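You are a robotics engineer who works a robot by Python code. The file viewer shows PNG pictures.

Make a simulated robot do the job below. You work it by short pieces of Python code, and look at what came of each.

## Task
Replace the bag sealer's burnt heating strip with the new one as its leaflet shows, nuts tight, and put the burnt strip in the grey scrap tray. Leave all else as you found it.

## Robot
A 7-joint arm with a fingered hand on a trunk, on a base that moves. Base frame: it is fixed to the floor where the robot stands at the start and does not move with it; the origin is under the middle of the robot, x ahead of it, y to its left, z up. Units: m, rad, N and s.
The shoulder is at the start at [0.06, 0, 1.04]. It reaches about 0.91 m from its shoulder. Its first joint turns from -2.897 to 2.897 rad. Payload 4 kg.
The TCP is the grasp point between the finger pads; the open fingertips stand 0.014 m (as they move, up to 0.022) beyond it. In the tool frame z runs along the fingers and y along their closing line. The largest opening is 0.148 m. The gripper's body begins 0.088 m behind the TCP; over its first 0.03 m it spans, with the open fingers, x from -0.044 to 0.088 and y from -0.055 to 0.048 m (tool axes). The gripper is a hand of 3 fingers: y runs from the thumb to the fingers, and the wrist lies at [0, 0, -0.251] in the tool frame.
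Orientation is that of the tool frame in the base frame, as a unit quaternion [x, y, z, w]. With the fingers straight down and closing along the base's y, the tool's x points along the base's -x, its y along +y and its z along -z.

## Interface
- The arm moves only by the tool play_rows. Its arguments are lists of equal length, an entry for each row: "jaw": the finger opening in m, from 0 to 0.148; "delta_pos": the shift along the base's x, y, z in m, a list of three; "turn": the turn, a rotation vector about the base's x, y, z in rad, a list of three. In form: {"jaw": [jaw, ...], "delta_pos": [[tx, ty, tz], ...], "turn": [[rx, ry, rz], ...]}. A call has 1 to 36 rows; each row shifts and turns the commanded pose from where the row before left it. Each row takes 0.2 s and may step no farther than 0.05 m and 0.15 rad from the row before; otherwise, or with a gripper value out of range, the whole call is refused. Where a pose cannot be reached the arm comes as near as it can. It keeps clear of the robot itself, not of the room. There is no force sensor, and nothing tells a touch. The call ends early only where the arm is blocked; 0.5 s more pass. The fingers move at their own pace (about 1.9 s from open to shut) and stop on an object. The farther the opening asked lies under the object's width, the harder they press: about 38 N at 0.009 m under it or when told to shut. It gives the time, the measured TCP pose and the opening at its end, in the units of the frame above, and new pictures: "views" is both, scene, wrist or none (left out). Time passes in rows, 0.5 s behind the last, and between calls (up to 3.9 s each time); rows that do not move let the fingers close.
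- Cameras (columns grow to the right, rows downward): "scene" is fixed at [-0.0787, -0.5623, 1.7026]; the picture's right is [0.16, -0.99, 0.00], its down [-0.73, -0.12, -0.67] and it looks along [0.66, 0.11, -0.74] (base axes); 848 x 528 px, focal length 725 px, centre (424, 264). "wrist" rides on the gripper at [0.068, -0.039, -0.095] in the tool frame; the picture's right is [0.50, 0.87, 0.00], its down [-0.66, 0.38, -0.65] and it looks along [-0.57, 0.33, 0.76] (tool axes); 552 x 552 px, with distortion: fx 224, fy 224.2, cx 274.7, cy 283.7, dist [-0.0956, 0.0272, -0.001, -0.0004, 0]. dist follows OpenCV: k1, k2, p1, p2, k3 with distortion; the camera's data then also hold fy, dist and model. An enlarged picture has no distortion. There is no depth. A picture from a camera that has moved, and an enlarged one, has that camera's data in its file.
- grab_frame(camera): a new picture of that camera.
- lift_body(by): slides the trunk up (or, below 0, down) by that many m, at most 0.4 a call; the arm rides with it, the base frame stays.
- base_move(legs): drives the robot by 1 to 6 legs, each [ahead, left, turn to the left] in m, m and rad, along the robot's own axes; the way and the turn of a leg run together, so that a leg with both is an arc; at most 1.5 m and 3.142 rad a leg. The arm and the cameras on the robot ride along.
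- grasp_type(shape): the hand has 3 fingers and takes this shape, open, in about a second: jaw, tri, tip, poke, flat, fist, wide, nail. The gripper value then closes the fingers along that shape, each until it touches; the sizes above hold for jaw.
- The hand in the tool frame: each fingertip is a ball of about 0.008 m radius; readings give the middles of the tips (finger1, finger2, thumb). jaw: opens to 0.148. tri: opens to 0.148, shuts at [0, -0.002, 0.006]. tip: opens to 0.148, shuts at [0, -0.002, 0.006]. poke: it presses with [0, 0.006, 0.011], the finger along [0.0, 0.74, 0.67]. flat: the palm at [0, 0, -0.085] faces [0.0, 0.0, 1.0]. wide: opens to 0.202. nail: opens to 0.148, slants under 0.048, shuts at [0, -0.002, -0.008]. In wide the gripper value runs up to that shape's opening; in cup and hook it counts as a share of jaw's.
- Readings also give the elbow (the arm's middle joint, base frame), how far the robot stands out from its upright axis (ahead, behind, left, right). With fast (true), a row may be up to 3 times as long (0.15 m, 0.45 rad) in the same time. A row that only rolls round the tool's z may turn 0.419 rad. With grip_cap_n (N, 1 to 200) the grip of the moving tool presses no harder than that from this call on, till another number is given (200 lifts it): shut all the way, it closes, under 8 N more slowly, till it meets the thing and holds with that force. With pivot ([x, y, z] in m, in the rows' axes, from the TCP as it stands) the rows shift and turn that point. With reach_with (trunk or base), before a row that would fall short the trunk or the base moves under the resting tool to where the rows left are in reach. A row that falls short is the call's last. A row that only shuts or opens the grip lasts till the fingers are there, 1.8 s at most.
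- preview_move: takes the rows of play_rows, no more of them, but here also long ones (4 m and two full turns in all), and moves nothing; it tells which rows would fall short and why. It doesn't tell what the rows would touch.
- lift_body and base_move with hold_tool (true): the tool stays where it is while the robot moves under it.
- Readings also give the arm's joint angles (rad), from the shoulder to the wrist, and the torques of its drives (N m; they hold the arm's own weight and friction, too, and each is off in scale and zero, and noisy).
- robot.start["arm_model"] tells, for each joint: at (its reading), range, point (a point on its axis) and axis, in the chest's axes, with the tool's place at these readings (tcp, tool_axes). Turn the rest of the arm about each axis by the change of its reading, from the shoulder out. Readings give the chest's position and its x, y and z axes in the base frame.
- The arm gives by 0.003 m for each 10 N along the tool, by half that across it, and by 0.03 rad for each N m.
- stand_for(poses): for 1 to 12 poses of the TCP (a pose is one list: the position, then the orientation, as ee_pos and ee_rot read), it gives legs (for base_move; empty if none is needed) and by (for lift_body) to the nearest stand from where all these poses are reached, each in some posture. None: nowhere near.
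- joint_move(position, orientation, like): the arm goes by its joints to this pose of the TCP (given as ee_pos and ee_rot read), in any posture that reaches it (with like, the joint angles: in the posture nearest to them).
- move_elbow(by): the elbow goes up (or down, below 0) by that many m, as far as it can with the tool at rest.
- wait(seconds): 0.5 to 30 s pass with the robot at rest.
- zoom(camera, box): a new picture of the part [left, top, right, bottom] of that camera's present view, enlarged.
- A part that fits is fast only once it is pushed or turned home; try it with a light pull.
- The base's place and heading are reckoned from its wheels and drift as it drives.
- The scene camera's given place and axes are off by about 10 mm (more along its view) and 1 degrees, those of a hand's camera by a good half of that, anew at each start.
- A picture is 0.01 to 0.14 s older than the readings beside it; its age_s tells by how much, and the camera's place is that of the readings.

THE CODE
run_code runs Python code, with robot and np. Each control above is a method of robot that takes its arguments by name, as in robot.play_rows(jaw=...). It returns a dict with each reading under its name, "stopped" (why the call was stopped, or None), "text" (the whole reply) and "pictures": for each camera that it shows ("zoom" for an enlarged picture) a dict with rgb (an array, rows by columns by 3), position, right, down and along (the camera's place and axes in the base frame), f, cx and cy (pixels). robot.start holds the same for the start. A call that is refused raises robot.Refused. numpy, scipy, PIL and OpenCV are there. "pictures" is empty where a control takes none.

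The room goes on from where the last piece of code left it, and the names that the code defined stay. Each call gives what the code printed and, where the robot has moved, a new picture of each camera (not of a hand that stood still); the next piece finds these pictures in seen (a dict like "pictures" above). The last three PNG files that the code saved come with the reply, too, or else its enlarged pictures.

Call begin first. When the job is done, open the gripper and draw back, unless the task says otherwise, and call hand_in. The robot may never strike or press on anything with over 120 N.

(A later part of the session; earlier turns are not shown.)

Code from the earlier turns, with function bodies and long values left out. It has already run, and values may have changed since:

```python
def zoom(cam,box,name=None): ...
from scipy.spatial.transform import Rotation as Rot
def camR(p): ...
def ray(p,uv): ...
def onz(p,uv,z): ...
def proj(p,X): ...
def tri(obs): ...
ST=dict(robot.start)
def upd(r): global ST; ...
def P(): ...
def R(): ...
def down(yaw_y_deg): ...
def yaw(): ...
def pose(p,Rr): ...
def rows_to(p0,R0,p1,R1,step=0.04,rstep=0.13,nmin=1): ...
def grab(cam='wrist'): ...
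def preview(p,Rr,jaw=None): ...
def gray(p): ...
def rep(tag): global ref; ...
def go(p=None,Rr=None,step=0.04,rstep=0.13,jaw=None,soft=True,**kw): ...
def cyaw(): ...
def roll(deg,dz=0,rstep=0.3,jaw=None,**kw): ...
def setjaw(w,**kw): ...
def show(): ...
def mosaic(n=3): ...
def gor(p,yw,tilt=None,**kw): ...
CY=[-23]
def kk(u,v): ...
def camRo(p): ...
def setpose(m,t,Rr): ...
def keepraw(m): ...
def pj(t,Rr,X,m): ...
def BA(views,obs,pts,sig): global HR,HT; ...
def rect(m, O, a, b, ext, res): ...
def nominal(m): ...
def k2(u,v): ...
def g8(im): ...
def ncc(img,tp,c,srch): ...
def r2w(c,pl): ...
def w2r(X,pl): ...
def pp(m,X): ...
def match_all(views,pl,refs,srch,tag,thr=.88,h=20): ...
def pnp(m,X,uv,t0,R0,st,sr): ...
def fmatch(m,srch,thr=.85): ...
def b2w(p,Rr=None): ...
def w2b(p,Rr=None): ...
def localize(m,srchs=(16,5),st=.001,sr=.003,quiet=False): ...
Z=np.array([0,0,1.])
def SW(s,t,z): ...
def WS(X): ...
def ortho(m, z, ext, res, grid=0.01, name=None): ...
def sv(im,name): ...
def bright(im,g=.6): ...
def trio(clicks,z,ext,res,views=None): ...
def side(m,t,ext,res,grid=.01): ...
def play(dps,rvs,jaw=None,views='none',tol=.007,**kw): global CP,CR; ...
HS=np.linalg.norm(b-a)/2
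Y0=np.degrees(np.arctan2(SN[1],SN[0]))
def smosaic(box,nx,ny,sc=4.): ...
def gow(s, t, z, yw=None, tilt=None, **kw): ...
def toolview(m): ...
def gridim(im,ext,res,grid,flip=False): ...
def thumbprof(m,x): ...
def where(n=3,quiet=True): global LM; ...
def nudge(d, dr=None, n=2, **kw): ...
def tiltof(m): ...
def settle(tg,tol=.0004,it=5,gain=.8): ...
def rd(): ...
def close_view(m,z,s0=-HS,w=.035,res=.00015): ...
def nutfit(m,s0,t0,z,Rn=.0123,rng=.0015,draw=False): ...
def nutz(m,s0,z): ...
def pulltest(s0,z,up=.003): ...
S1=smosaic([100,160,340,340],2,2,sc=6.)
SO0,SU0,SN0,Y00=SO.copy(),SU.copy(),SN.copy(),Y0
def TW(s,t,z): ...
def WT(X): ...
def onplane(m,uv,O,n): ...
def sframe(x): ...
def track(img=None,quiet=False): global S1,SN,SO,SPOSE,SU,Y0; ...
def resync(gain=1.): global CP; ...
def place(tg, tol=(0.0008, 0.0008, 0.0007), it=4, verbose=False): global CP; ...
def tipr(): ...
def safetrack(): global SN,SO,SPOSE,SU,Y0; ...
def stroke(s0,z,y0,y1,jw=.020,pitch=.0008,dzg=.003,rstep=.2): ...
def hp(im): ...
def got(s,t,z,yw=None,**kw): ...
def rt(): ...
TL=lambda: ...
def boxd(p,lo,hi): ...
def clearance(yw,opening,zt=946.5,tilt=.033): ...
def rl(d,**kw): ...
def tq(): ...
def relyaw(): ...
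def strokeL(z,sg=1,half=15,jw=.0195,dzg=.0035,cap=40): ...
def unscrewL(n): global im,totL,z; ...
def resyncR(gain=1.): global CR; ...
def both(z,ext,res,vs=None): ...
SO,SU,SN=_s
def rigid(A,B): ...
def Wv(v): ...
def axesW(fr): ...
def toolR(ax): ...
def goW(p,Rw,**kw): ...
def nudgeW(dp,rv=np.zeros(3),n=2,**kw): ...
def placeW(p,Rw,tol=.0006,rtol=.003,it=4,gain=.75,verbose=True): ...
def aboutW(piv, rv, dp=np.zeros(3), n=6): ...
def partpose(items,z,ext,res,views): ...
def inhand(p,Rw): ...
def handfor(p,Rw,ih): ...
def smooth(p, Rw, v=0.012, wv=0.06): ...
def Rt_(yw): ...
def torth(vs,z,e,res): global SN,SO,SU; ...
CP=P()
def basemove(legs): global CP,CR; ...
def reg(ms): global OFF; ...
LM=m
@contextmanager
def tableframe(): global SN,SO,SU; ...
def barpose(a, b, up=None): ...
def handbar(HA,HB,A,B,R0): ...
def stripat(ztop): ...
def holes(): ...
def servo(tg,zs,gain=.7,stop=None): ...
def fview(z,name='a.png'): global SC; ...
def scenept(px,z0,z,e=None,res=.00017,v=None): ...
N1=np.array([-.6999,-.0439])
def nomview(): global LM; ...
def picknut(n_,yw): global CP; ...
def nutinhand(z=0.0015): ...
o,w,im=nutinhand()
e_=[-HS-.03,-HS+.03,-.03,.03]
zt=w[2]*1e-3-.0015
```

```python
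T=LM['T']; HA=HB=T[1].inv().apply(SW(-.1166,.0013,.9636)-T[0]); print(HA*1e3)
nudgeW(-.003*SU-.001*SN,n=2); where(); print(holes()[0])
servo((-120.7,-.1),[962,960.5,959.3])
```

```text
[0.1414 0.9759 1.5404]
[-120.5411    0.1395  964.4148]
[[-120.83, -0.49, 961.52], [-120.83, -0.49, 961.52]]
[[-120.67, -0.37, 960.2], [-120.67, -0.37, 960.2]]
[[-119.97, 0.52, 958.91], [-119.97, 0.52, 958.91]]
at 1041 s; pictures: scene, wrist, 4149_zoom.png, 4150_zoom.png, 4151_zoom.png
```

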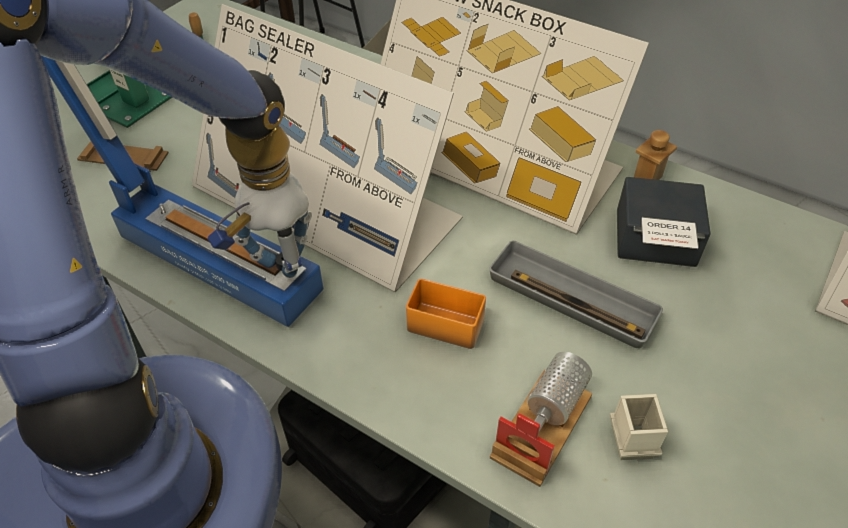

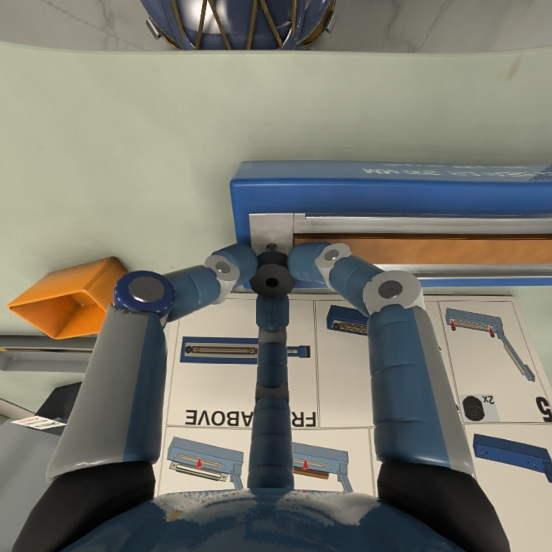

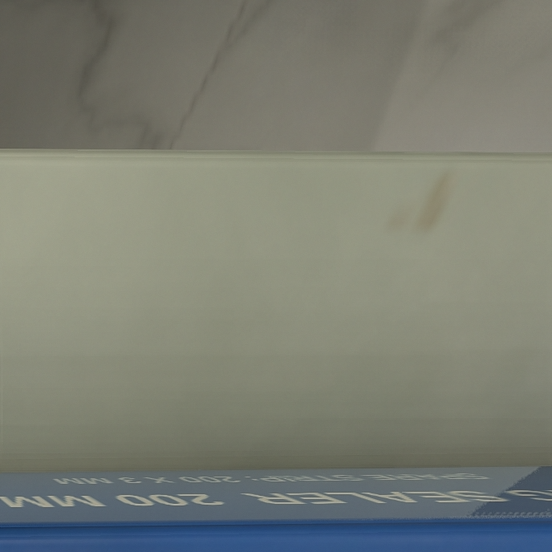

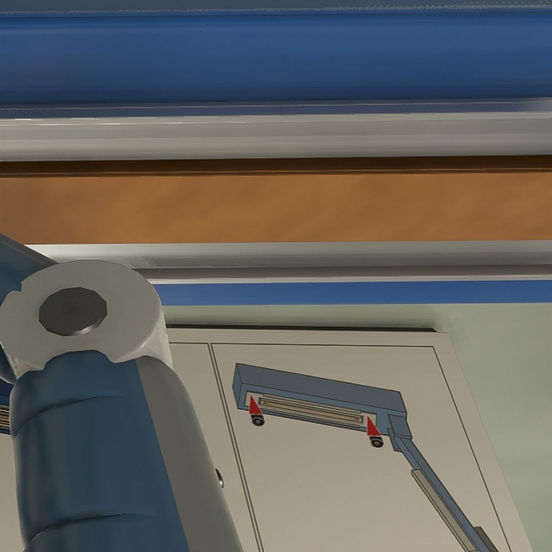

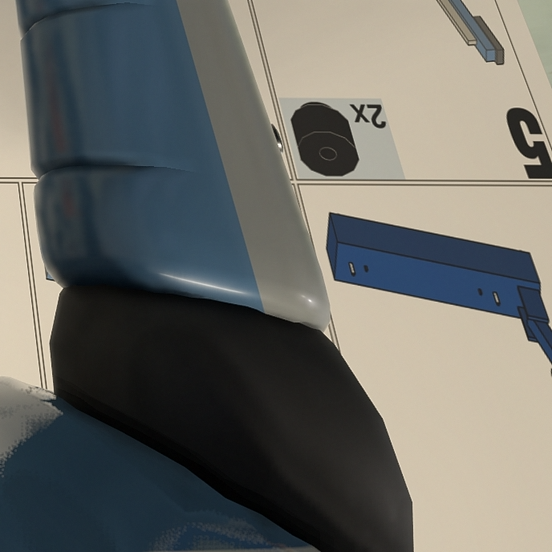

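```python
def nutstate():
    h=holes()[0]; o,im=nutfit(LM,h[0]*1e-3,h[1]*1e-3,h[2]*1e-3,Rn=.0122,rng=.002); print('  seen',o,'expected',h.round(2),tq(),ST['grip_width']); return im
ims=[nutstate()]
for zz in (957.5,955.5,953):
    servo((-120.7,-.1),[zz],gain=.5); ims.append(nutstate())
sv(np.hstack(ims),'a.png')
```

```text
seen (-120.32, 0.76, 22.4, 0.35) expected [-119.97    0.52  958.91] [-0.04, 0.05, -0.03] 0.0224
[[-121.2, 0.2, 958.6], [-121.2, 0.2, 958.6]]
  seen (-121.82, 0.4, 23.2, 0.37) expected [-121.2    0.2  958.6] [-0.05, -0.06, -0.05] 0.0224
[[-122.19, -0.22, 956.3], [-122.19, -0.22, 956.3]]
  seen (-122.35, 0.08, 21.8, 0.4) expected [-122.19   -0.22  956.3 ] [-0.2, -0.04, -0.07] 0.0223
[[-120.73, 1.59, 953.05], [-120.73, 1.59, 953.05]]
  seen (-121.02, 1.64, 23.1, 0.36) expected [-120.73    1.59  953.05] [-0.16, -0.3, -0.03] 0.0223
at 1043 s; pictures: scene, wrist, a.png
```

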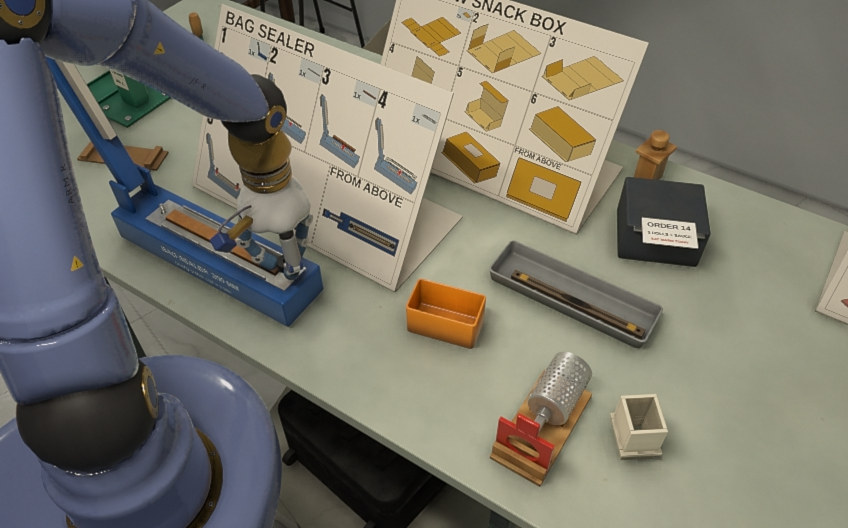

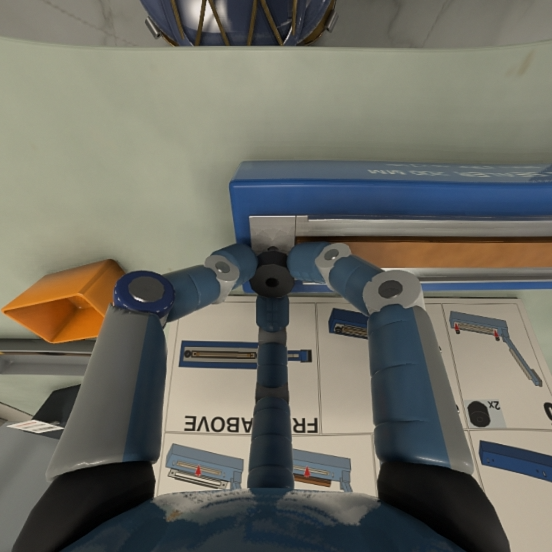

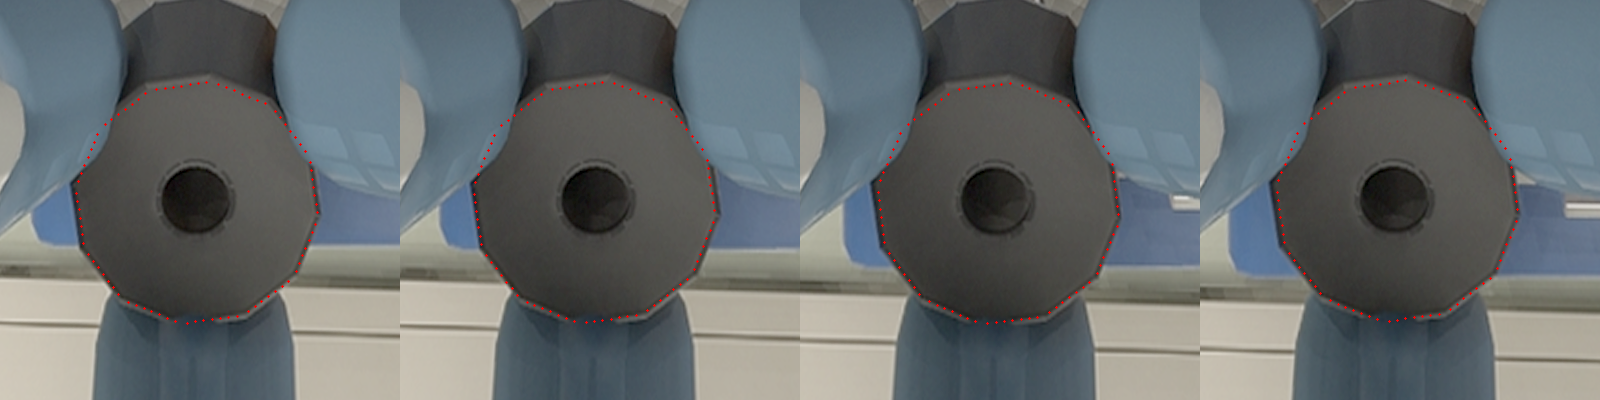

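```python
ims=[]
for zz in (950.5,948.3,946.9):
    servo((-120.6,-.1),[zz],gain=.5); ims.append(nutstate())
print(safetrack())
sv(np.hstack(ims),'a.png')
```

```text
[[-120.57, -0.14, 950.8], [-120.57, -0.14, 950.8]]
  seen (-120.91, 0.36, 22.7, 0.38) expected [-120.57   -0.14  950.8 ] [-0.16, 0.27, -0.04] 0.0223
[[-120.76, -0.53, 949.44], [-120.76, -0.53, 949.44]]
  seen (-120.98, 0.51, 21.2, 0.41) expected [-120.76   -0.53  949.44] [-0.26, 0.53, -0.08] 0.0225
[[-120.65, -0.92, 948.07], [-120.65, -0.92, 948.07]]
  seen (-120.91, 0.57, 20.9, 0.41) expected [-120.65   -0.92  948.07] [-0.31, 0.72, -0.06] 0.0225
7.143783272880981e-06
at 1045 s; pictures: scene, wrist, a.png
```

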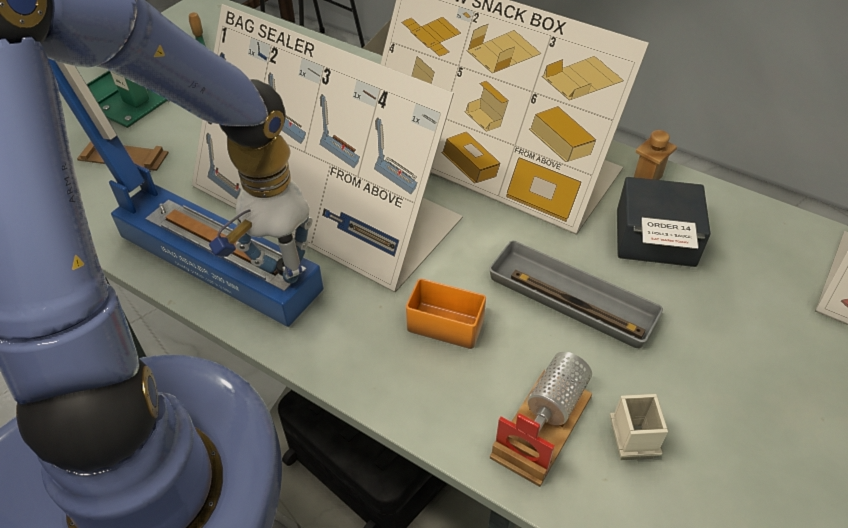

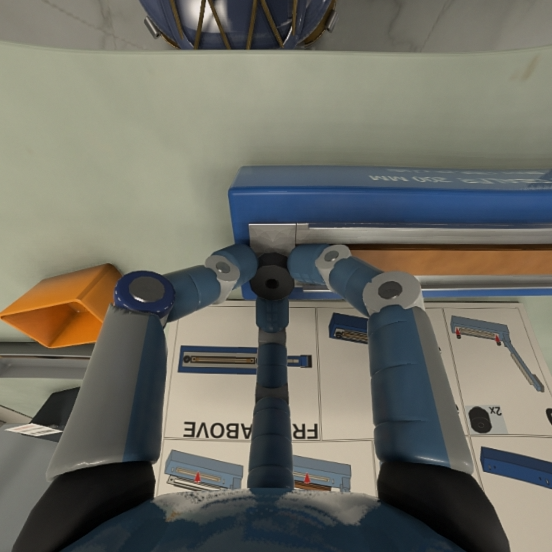

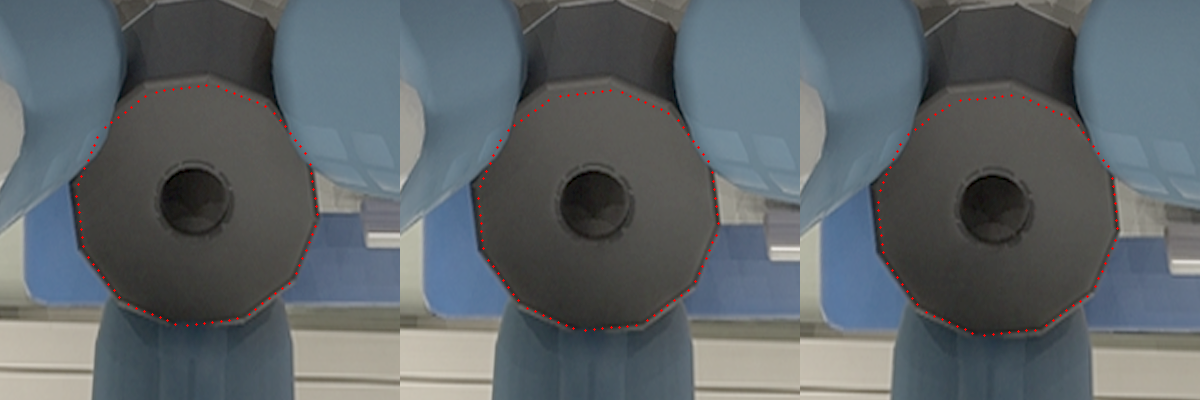

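```python
setjaw(.036,grip_cap_n=6); play([[0,0,0]]*2,[[0,0,0]]*2); print(where()*1e3,tq())
z,o,im=nutz(LM,-HS,.947); print(z,o); track()
e_=[-HS-.03,-HS+.03,-.03,.03]
sv(np.hstack([bright(ortho(v,z,e_,.00008,grid=.005)) for v in (LM,S1)]),'a.png')
```

```text
[-121.7635   -1.8535  949.119 ] [-0.08, 0.01, -0.06]
0.9467934313260525 (-120.92, -0.0, 17.9, 0.46)
sealer ds 1.99 dt 3.11 mm, 0.91 deg; n 22, med px 0.10
at 1046 s; pictures: scene, wrist, a.png
```

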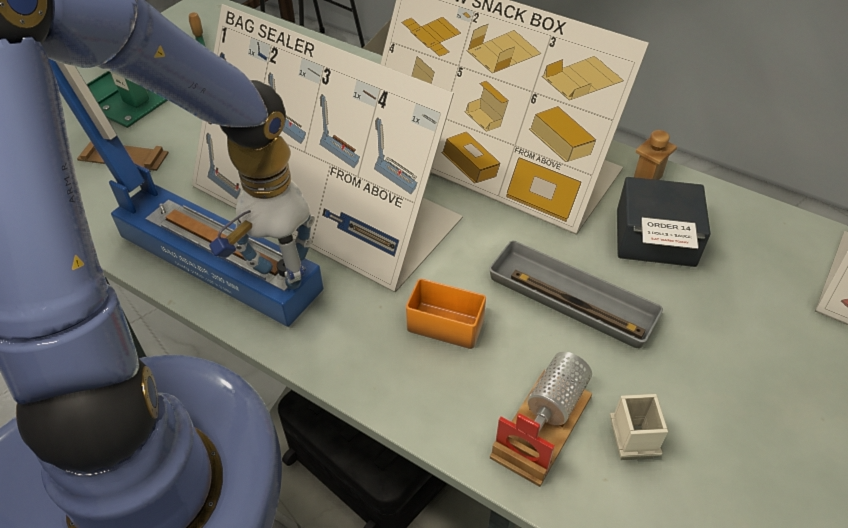

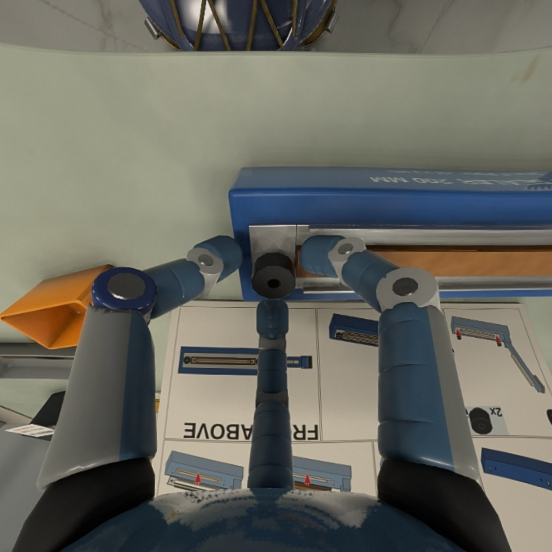

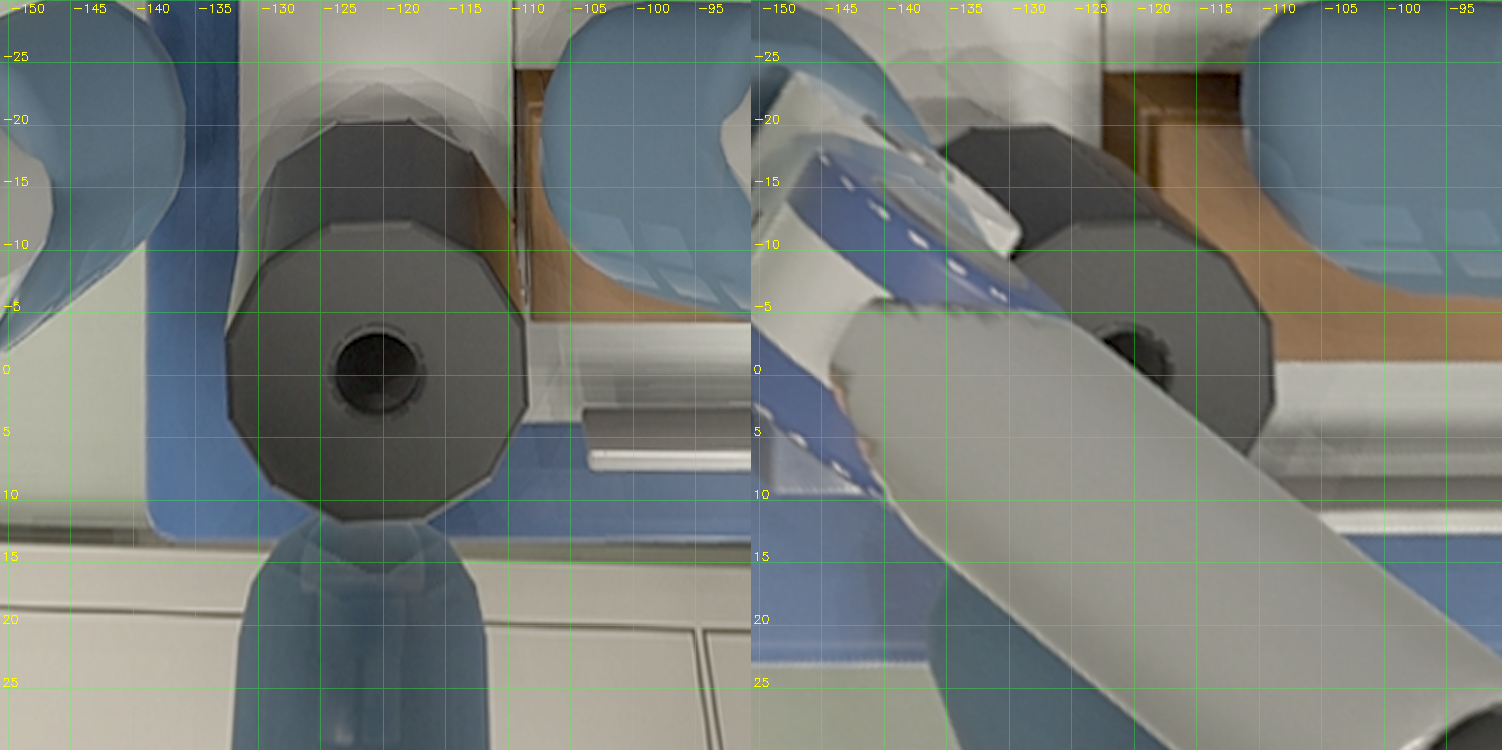

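```python
resync(.6)
def strokeR(z,y0=60,y1=-120,jw=.020,cap=40,dzg=.003,sub=61,press=0.):
    zt_=max(z+dzg,.9470)
    gow(-HS,0,zt_+.0005,y0,step=.005); w=place([-HS,0,zt_])
    z,o,im=nutz(LM,-HS,z)
    if o[3]<.3 or abs(o[0]+HS*1e3)>1.5: raise RuntimeError('nut lost %s'%(o,))
    setjaw(jw,grip_cap_n=cap); r0=tipr()
    if r0.min()<14.5 or r0.max()>23: setjaw(.04); raise RuntimeError('odd grip %s'%r0)
    if press: nudge([0,0,-press],n=1)
    n=int(np.ceil(abs(y1-y0)/sub)); log=[]
    for k in range(n):
        d=(y1-y0)/n; roll(d,dz=(.001*d/360 if zt_>.9471 else 0),rstep=.2); CY[0]+=d
        t_=tq(); e=rd()-np.array([-HS,0,zt_])*1e3; log.append((np.round(e,1).tolist(),t_))
        if np.hypot(t_[0],t_[1])>1.7 or np.abs(e).max()>3.5: print(log); setjaw(.04); raise RuntimeError('side load')
    print('tcp',np.round(w*1e3,1),'nut z %.2f'%(z*1e3),o,'tips',np.round(r0,1),np.round(tipr(),1),log)
    setjaw(.038); return z+.001*(y1-y0)/360,im
zR=z
zR,im=strokeR(zR,press=.0005); safetrack()
zR,im=strokeR(zR,press=.0005); safetrack()
gow(-HS,0,zR+.004,60,step=.005); where(); zR,o,im=nutz(LM,-HS,zR); print(zR,o); sv(im,'a.png')
```

```text
tcp [-120.3   -0.   949.4] nut z 946.82 (-120.87, -0.01, 18.2, 0.47) tips [18.4 17.3 17. ] [17.2 17.2 18. ] [([0.2, -2.0, -0.1], [-0.23, 0.27, -0.01]), ([-2.2, 0.7, -1.5], [-0.06, -0.33, -0.05]), ([-2.2, -0.6, 0.1], [0.33, -0.21, -0.02])]
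tcp [-121.    -0.2  948.8] nut z 946.27 (-120.78, -0.14, 20.1, 0.44) tips [16.2 17.4 17.2] [16.9 18.  17.3] [([-0.6, 0.5, -0.4], [-0.01, 0.24, -0.02]), ([-1.4, 0.4, 0.4], [-0.17, 0.01, -0.05]), ([0.3, -0.8, 0.4], [0.95, 0.34, -0.01])]
0.9458818721739946 (-120.83, -0.02, 23.3, 0.45)
at 1071 s; pictures: scene, wrist, a.png
```

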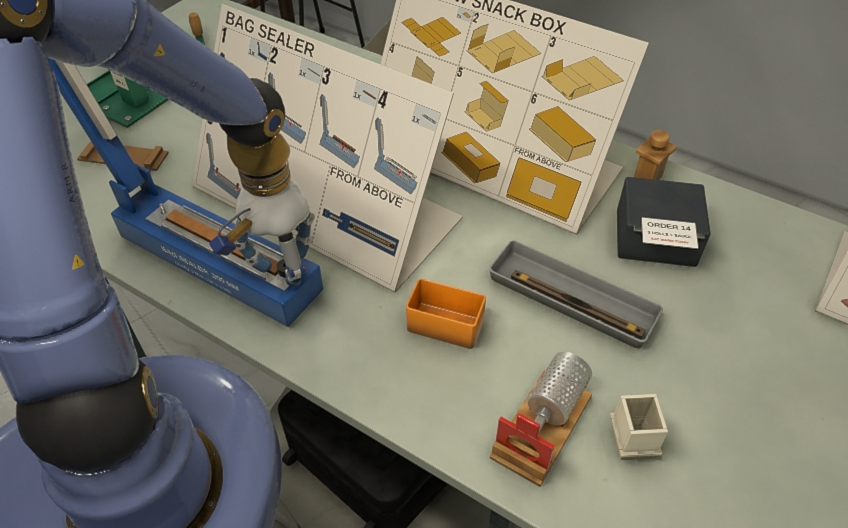

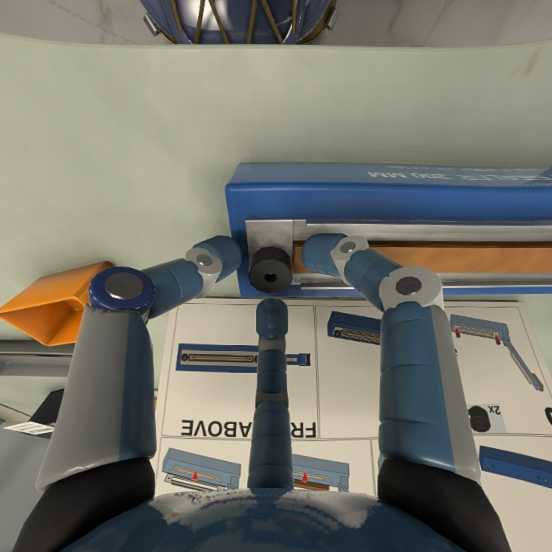

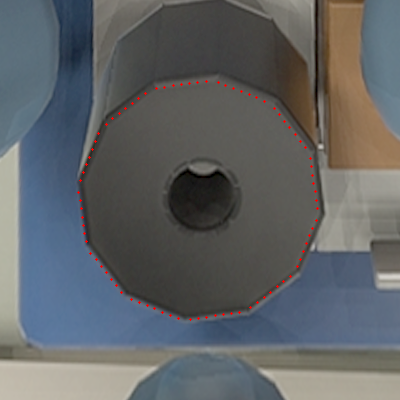

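```python
for k in range(5):
    zR,im=strokeR(zR)
    if safetrack()>.0004: break
gow(-HS,0,max(zR+.004,.9478),60,step=.005); where(); zR,o,im=nutz(LM,-HS,zR); print(zR,o); sv(im,'a.png')
```

```text
tcp [-120.9    0.9  948.3] nut z 945.91 (-120.83, -0.01, 22.3, 0.46) tips [18.  16.6 16.9] [16.2 17.  16.9] [([-1.6, -0.2, -1.2], [-0.21, 0.5, -0.03]), ([-1.6, -0.1, -1.3], [0.04, -0.04, -0.01]), ([-2.0, -0.2, -1.1], [-0.13, -0.71, -0.04])]
tcp [-120.6    0.4  948.5] nut z 945.37 (-120.84, -0.01, 22.9, 0.47) tips [16.3 17.3 16.7] [17.4 17.1 18. ] [([-2.2, 0.3, -0.1], [-0.18, 0.38, -0.06]), ([-2.1, 0.3, -0.1], [0.03, -0.07, -0.05]), ([-0.4, -1.3, 0.3], [0.08, 0.01, -0.03])]
tcp [-121.1    1.3  947.1] nut z 944.80 (-120.8, -0.0, 24.7, 0.45) tips [19.  17.2 16.5] [18.7 16.7 17.1] [([-2.5, -0.7, 0.1], [0.17, 0.88, -0.06]), ([0.5, -0.6, 0.4], [0.77, -0.1, 0.0]), ([0.2, -1.0, 0.5], [-0.04, 0.04, -0.06])]
tcp [-121.    -0.2  947.8] nut z 944.29 (-120.71, -0.0, 29.2, 0.44) tips [17.6 18.  16.3] [16.1 16.  16.8] [([-1.0, -0.5, 0.0], [0.01, 0.86, -0.01]), ([-0.9, -1.8, 0.4], [-0.25, 0.47, -0.03]), ([-0.4, -1.6, 0.1], [-0.78, 0.44, 0.02])]
tcp [-120.4   -0.2  947.5] nut z 943.87 (-120.69, -0.02, 1.7, 0.43) tips [17.8 18.3 17.3] [18.7 18.  17.3] [([-0.5, -2.4, 0.7], [0.06, 0.2, -0.05]), ([-0.2, -2.5, 0.8], [-0.03, -0.15, -0.05]), ([-0.5, -0.7, 0.5], [0.1, 0.45, -0.06])]
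0.9434122213505 (-120.84, 0.11, 6.2, 0.38)
at 1133 s; pictures: scene, wrist, a.png
```

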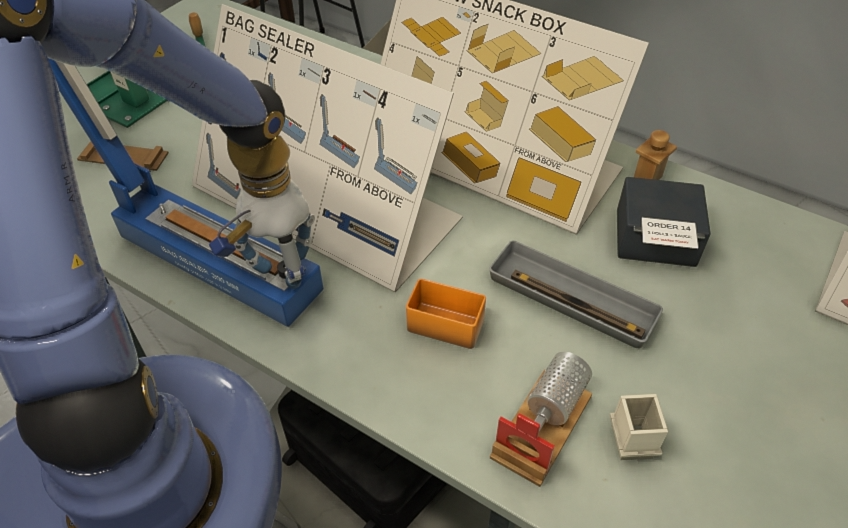

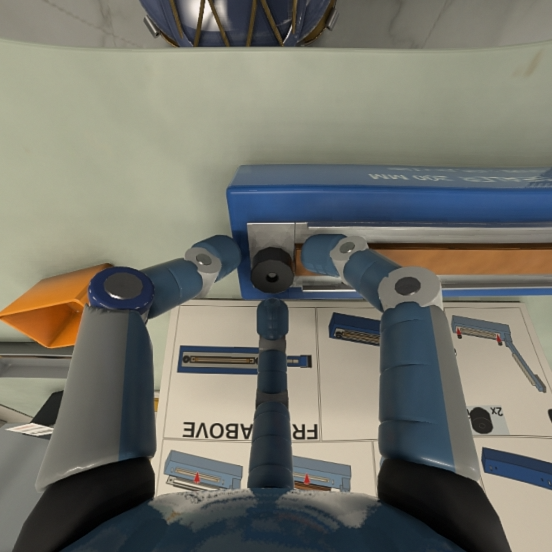

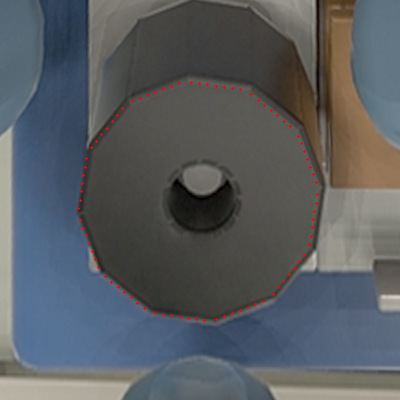

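```python
zR,im=strokeR(zR,y1=-90); safetrack()
gow(-HS,0,.9485,60,step=.005); where(); zR,o,im=nutz(LM,-HS,zR); print(zR,o)
nudge([0,0,.03],n=4)
smooth(SW(-HS-.02,0,1.04),down(Y0+60),v=.025)
N2=np.array([-.7663,-.0443])
smooth(TW(*N2,1.04),Rt_(60),v=.035); smooth(TW(*N2,.915),Rt_(60),v=.025)
im=picknut(N2,60); sv(im,'a.png')
```

```text
tcp [-120.     0.7  947.3] nut z 943.42 (-120.75, -0.01, 7.8, 0.42) tips [17.7 17.4 17.1] [17.9 17.1 17.1] [([-0.4, -1.2, -0.7], [0.38, 0.22, -0.03]), ([-0.2, -0.9, 1.1], [0.1, -0.01, -0.01]), ([-0.2, -1.2, 0.3], [0.17, 0.21, -0.01])]
0.9429595888606019 (-120.96, -0.02, 12.7, 0.42)
(-765.78, -44.52, 6.6, 0.51) [-768.1158  -46.5919  897.5974] [2.3358 2.0719]
(-765.73, -43.31, 5.3, 0.5) [-766.1826  -43.7001  886.0757] [0.4526 0.3901]
(-765.76, -43.95, 6.3, 0.45) [-764.9995  -44.2226  879.6974] [-765.2999  -43.8844  879.7155]
at 1158 s; pictures: scene, wrist, a.png
```

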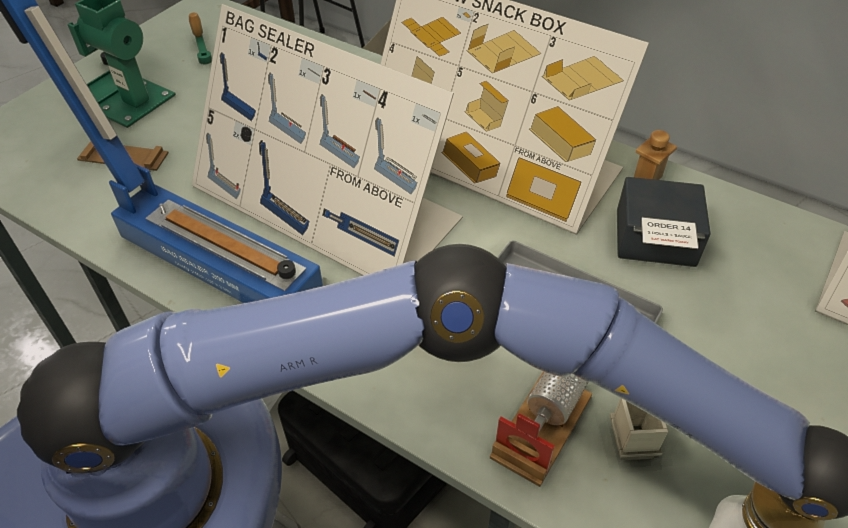

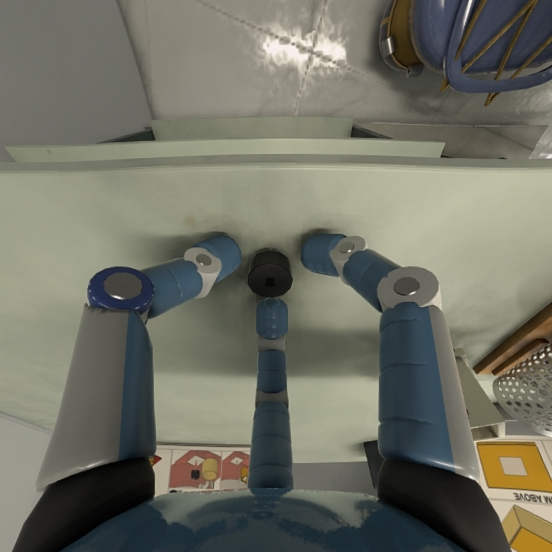

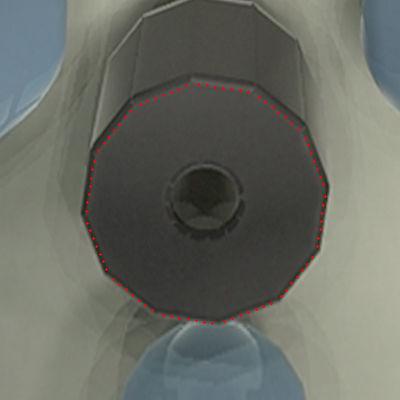

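```python
xt=Rt_(60).apply([1,0,0]); nudgeW(-.0005*SU0,-.035*xt,n=3)
nomview()
with tableframe(): o,im=nutfit(LM,*N2,.878,Rn=.0121,rng=.003)
w=WT(LM['T'][0]); print(o,w*1e3,rt())
e=np.array(o[:2])*1e-3-w[:2]
if np.abs(e).max()>.0009: nudgeW(.7*(e[0]*SU0+e[1]*SN0),n=1); print(rt())
setjaw(.0205,grip_cap_n=6); play([[0,0,0]]*3,[[0,0,0]]*3); print(ST['grip_width'],tipr(),ST['fingertips'])
nudgeW(np.array([0,0,.03]),n=6); print(ST['grip_width'],tipr())
nomview(); o,w,im=nutinhand(); print(o,w); sv(im,'a.png')
```

```text
(-765.72, -43.49, 6.2, 0.44) [-765.0607  -44.0384  879.371 ] [-765.027   -44.009   879.3155]
0.0244 [17.254  18.0967 18.2003] [[0.0149, 0.0087, 0.0054], [-0.0157, 0.009, 0.0048], [-0.0001, -0.0182, 0.0052]]
0.0238 [17.254  18.0967 18.2003]
(-767.84, -57.83, 6.0, 0.4) [-766.7975  -58.9525  909.2147]
at 1163 s; pictures: scene, wrist, a.png
```

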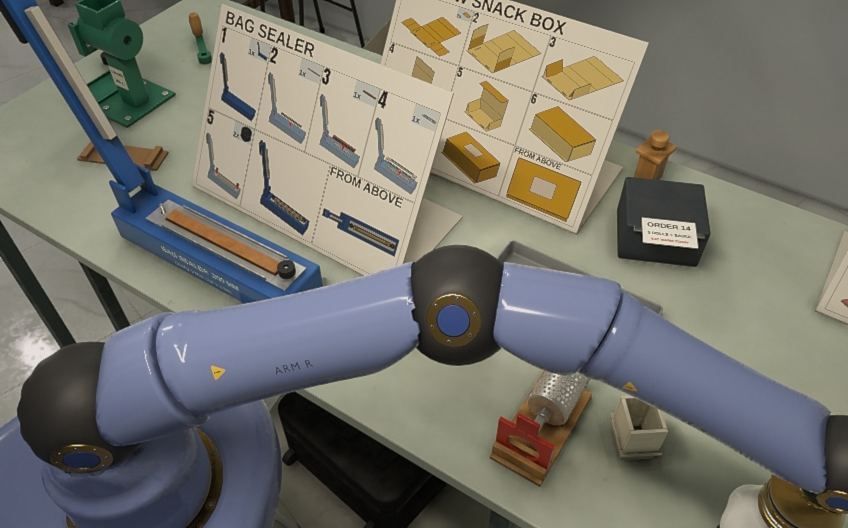

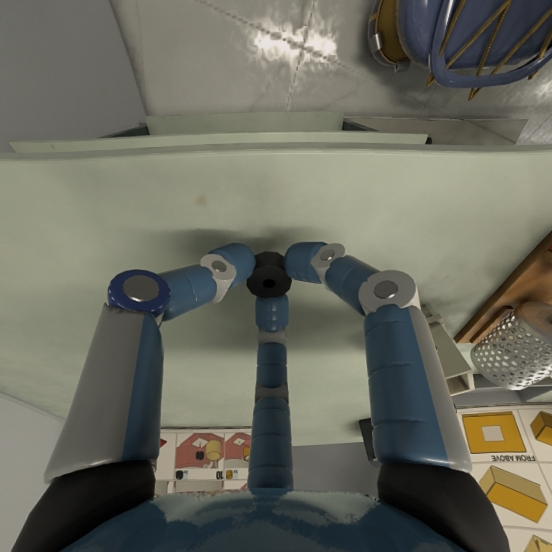

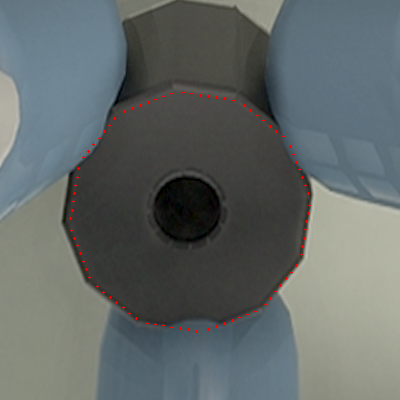

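```python
RT60=Rot.from_rotvec(-.035*xt)*Rt_(60)
smooth(TW(*N2,1.04),RT60,v=.025)
RL=Rot.from_rotvec(TL())*down(Y0+90)
smooth(SW(-.10,0,1.03),RL,v=.03); smooth(SW(.04,0,.968),RL,v=.02)
print(where(quiet=False)*1e3,tiltof(LM),relyaw(),ST['joint angles'],WS(b2w(ST['elbow']))*1e3,ST['grip_width'],ST['chest position'])
print(preview(*w2b(SW(HS,0,.966),RL))); print(preview(*w2b(SW(HS,0,.947),RL)))
```

```text
loc n 45 med 0.14 sd mm [0.0934 0.138  0.1704] TCP [ 0.6081 -0.1328  0.97  ] -cmd mm [-0.6817  1.2164  2.0288] rot [-0.0009  0.0041 -0.0079]
[ 40.8433  -1.1106 970.0288] (array([ 0.0326, -0.0031]), np.float64(89.54325257490491)) 89.99999999999999 [-0.934, 0.412, -0.386, 1.991, 0.262, 0.764, -1.161] [ -83.3873 -225.7501 1426.8155] 0.0233 [0.1465, -0.2081, 1.1322]
every row is in reach
fingertips at the last pose, as now bent (base frame): [[0.63, -0.05, 0.961], [0.658, -0.062, 0.961], [0.633, -0.08, 0.96]]
every row is in reach
fingertips at the last pose, as now bent (base frame): [[0.63, -0.05, 0.942], [0.658, -0.062, 0.942], [0.633, -0.08, 0.941]]
at 1176 s; pictures: scene, wrist, 4607_zoom.png, 4608_zoom.png, 4609_zoom.png
```

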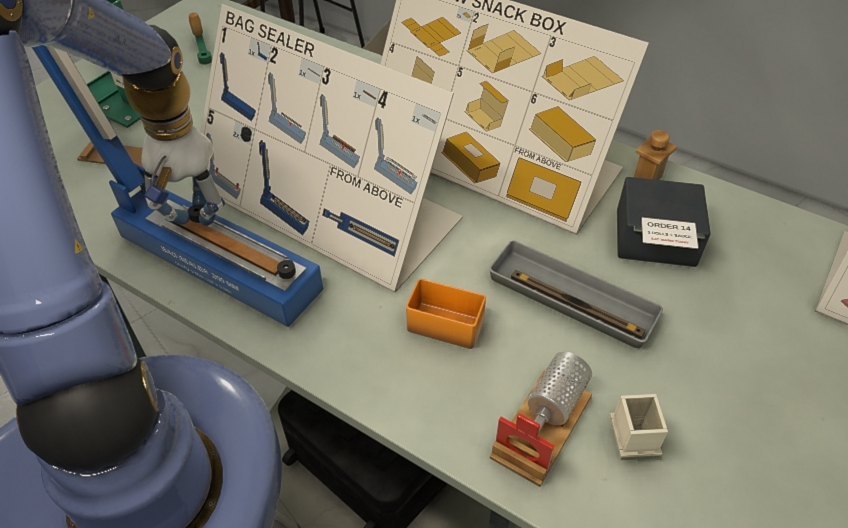

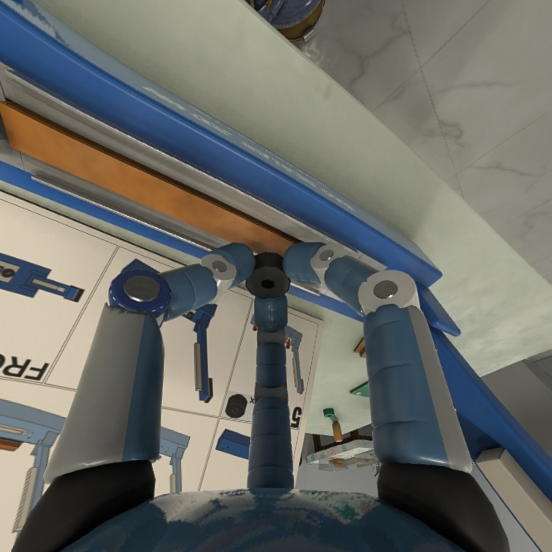

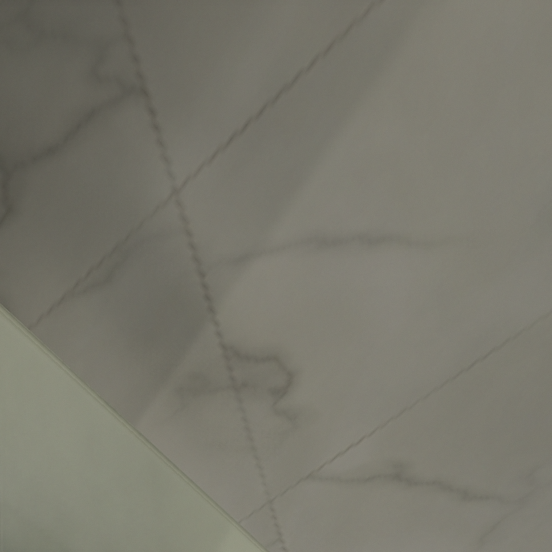

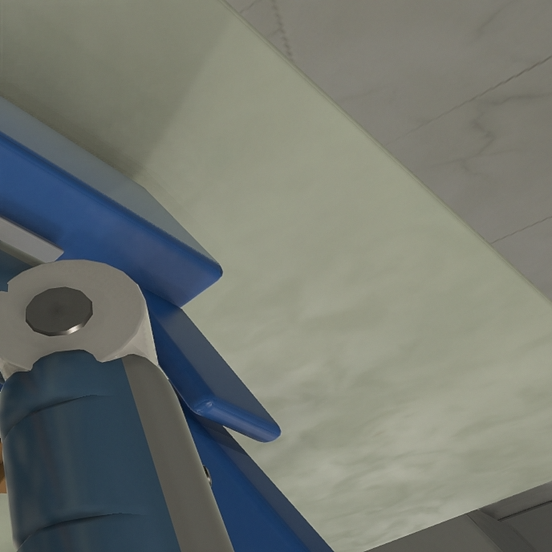

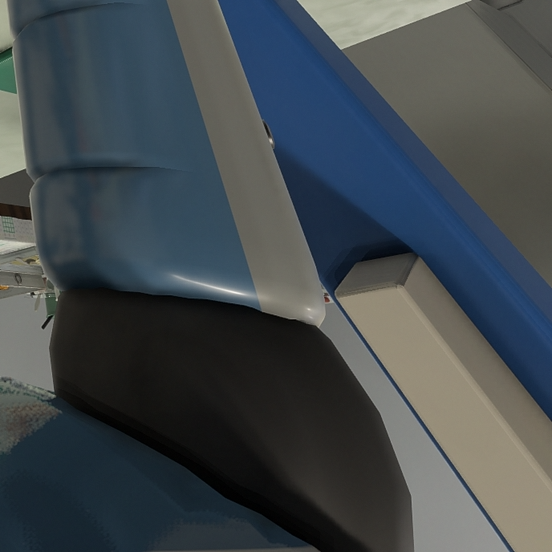

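```python
smooth(SW(.10,0,.965),RL,v=.012); print(where()*1e3,tq())
smooth(SW(HS-.001,0,.9645),RL,v=.005); print(where()*1e3,tiltof(LM),tq()); print(safetrack())
o,w,im=nutinhand(); print(o,w)
e_=[HS-.03,HS+.03,-.03,.03]; zt=w[2]*1e-3-.0015
sv(np.hstack([bright(ortho(v,zt,e_,.00008,grid=.005)) for v in (LM,S1)]),'a.png')
```

```text
[101.1832  -1.8575 966.3782] [-0.02, -0.1, -0.07]
[120.981    0.0903 964.3261] (array([ 0.0324, -0.0007]), np.float64(89.52434406408213)) [-0.03, 0.0, -0.03]
8.14725577538333e-05
(120.53, 2.23, 4.4, 0.3) [120.9474   0.0718 964.3261]
at 1179 s; pictures: scene, wrist, a.png
```

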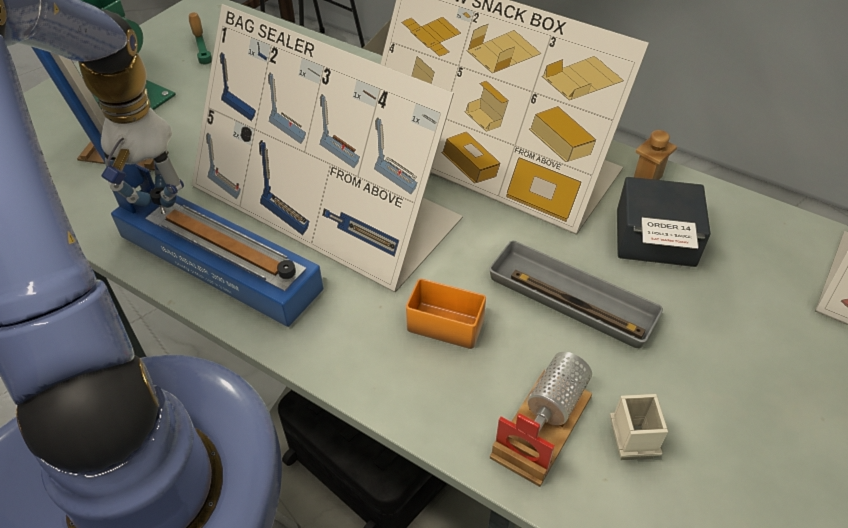

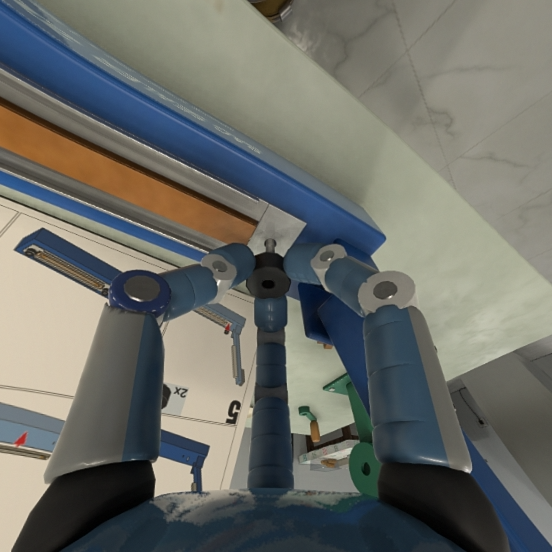

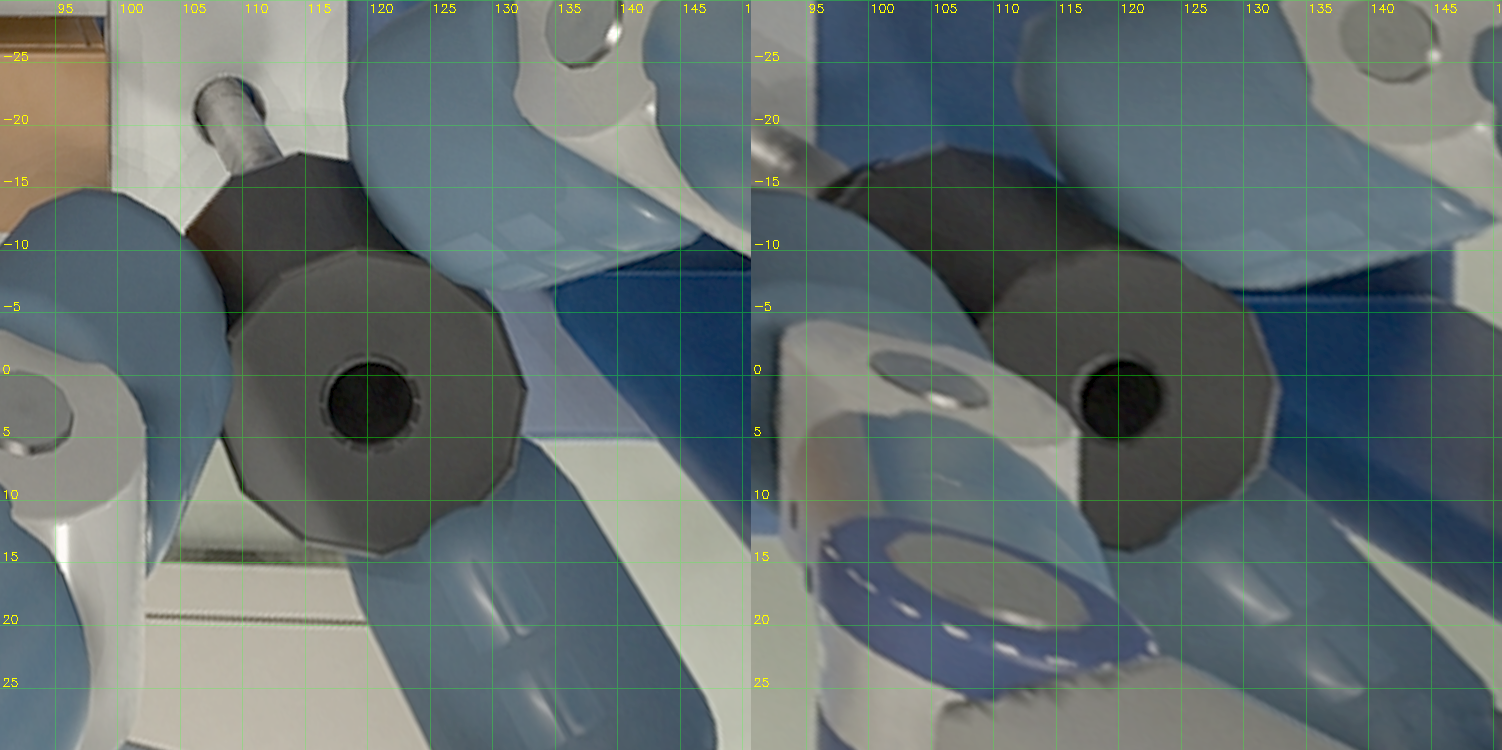

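```python
T=LM['T']; HA=HB=T[1].inv().apply(SW(.1202,.0020,.9629)-T[0]); print(HA*1e3)
servo((120.1,-.1),[961.5,960.3,959.2])
im=nutstate(); sv(im,'a.png')
```

```text
[-1.9359 -0.7766  1.3998]
[[120.72, -0.35, 961.83], [120.72, -0.35, 961.83]]
[[120.94, -0.3, 960.37], [120.94, -0.3, 960.37]]
[[119.92, -0.47, 959.72], [119.92, -0.47, 959.72]]
  seen (120.29, -0.65, 5.9, 0.33) expected [119.92  -0.47 959.72] [-0.01, -0.04, -0.06] 0.0234
at 1181 s; pictures: scene, wrist, a.png
```

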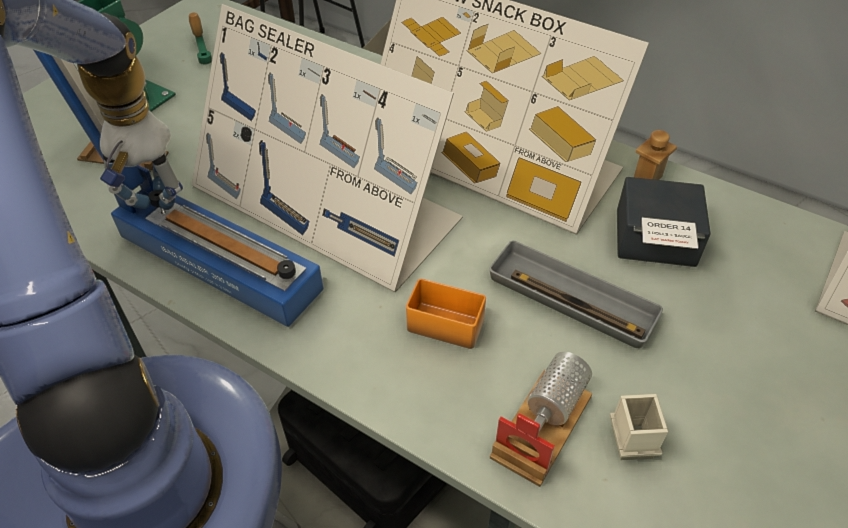

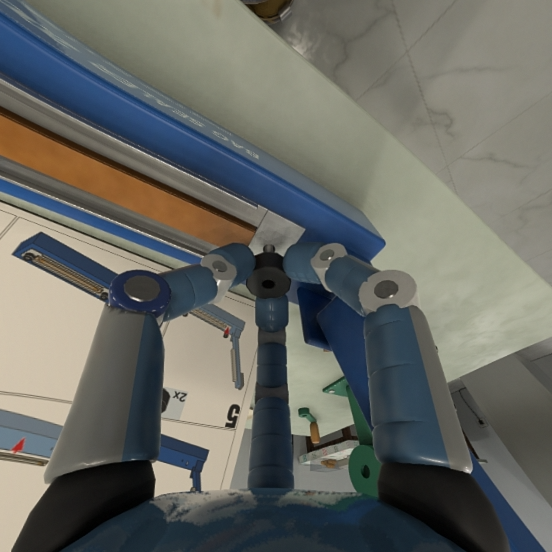

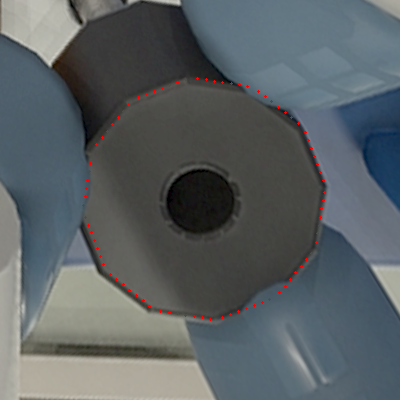

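```python
ims=[]
for zz in (957.7,955.5,953,950.5):
    servo((120.2,-.1),[zz],gain=.5); ims.append(nutstate())
    if np.hypot(*tq()[:2])>.8: break
print(safetrack()); sv(np.hstack(ims),'a.png')
```

```text
[[119.12, 0.1, 958.15], [119.12, 0.1, 958.15]]
  seen (119.58, 0.06, 5.6, 0.3) expected [119.12   0.1  958.15] [-0.02, -0.1, -0.05] 0.0231
[[119.78, 0.36, 955.77], [119.78, 0.36, 955.77]]
  seen (120.28, 0.38, 6.3, 0.31) expected [119.78   0.36 955.77] [-0.01, -0.05, -0.05] 0.0231
[[119.93, 1.0, 953.16], [119.93, 1.0, 953.16]]
  seen (120.58, 1.04, 5.4, 0.32) expected [119.93   1.   953.16] [-0.2, 0.09, 0.01] 0.0231
[[120.1, 0.4, 950.89], [120.1, 0.4, 950.89]]
  seen (120.71, 0.49, 5.5, 0.3) expected [120.1    0.4  950.89] [-0.04, 0.08, -0.07] 0.0231
3.499355426122229e-05
at 1185 s; pictures: scene, wrist, a.png
```

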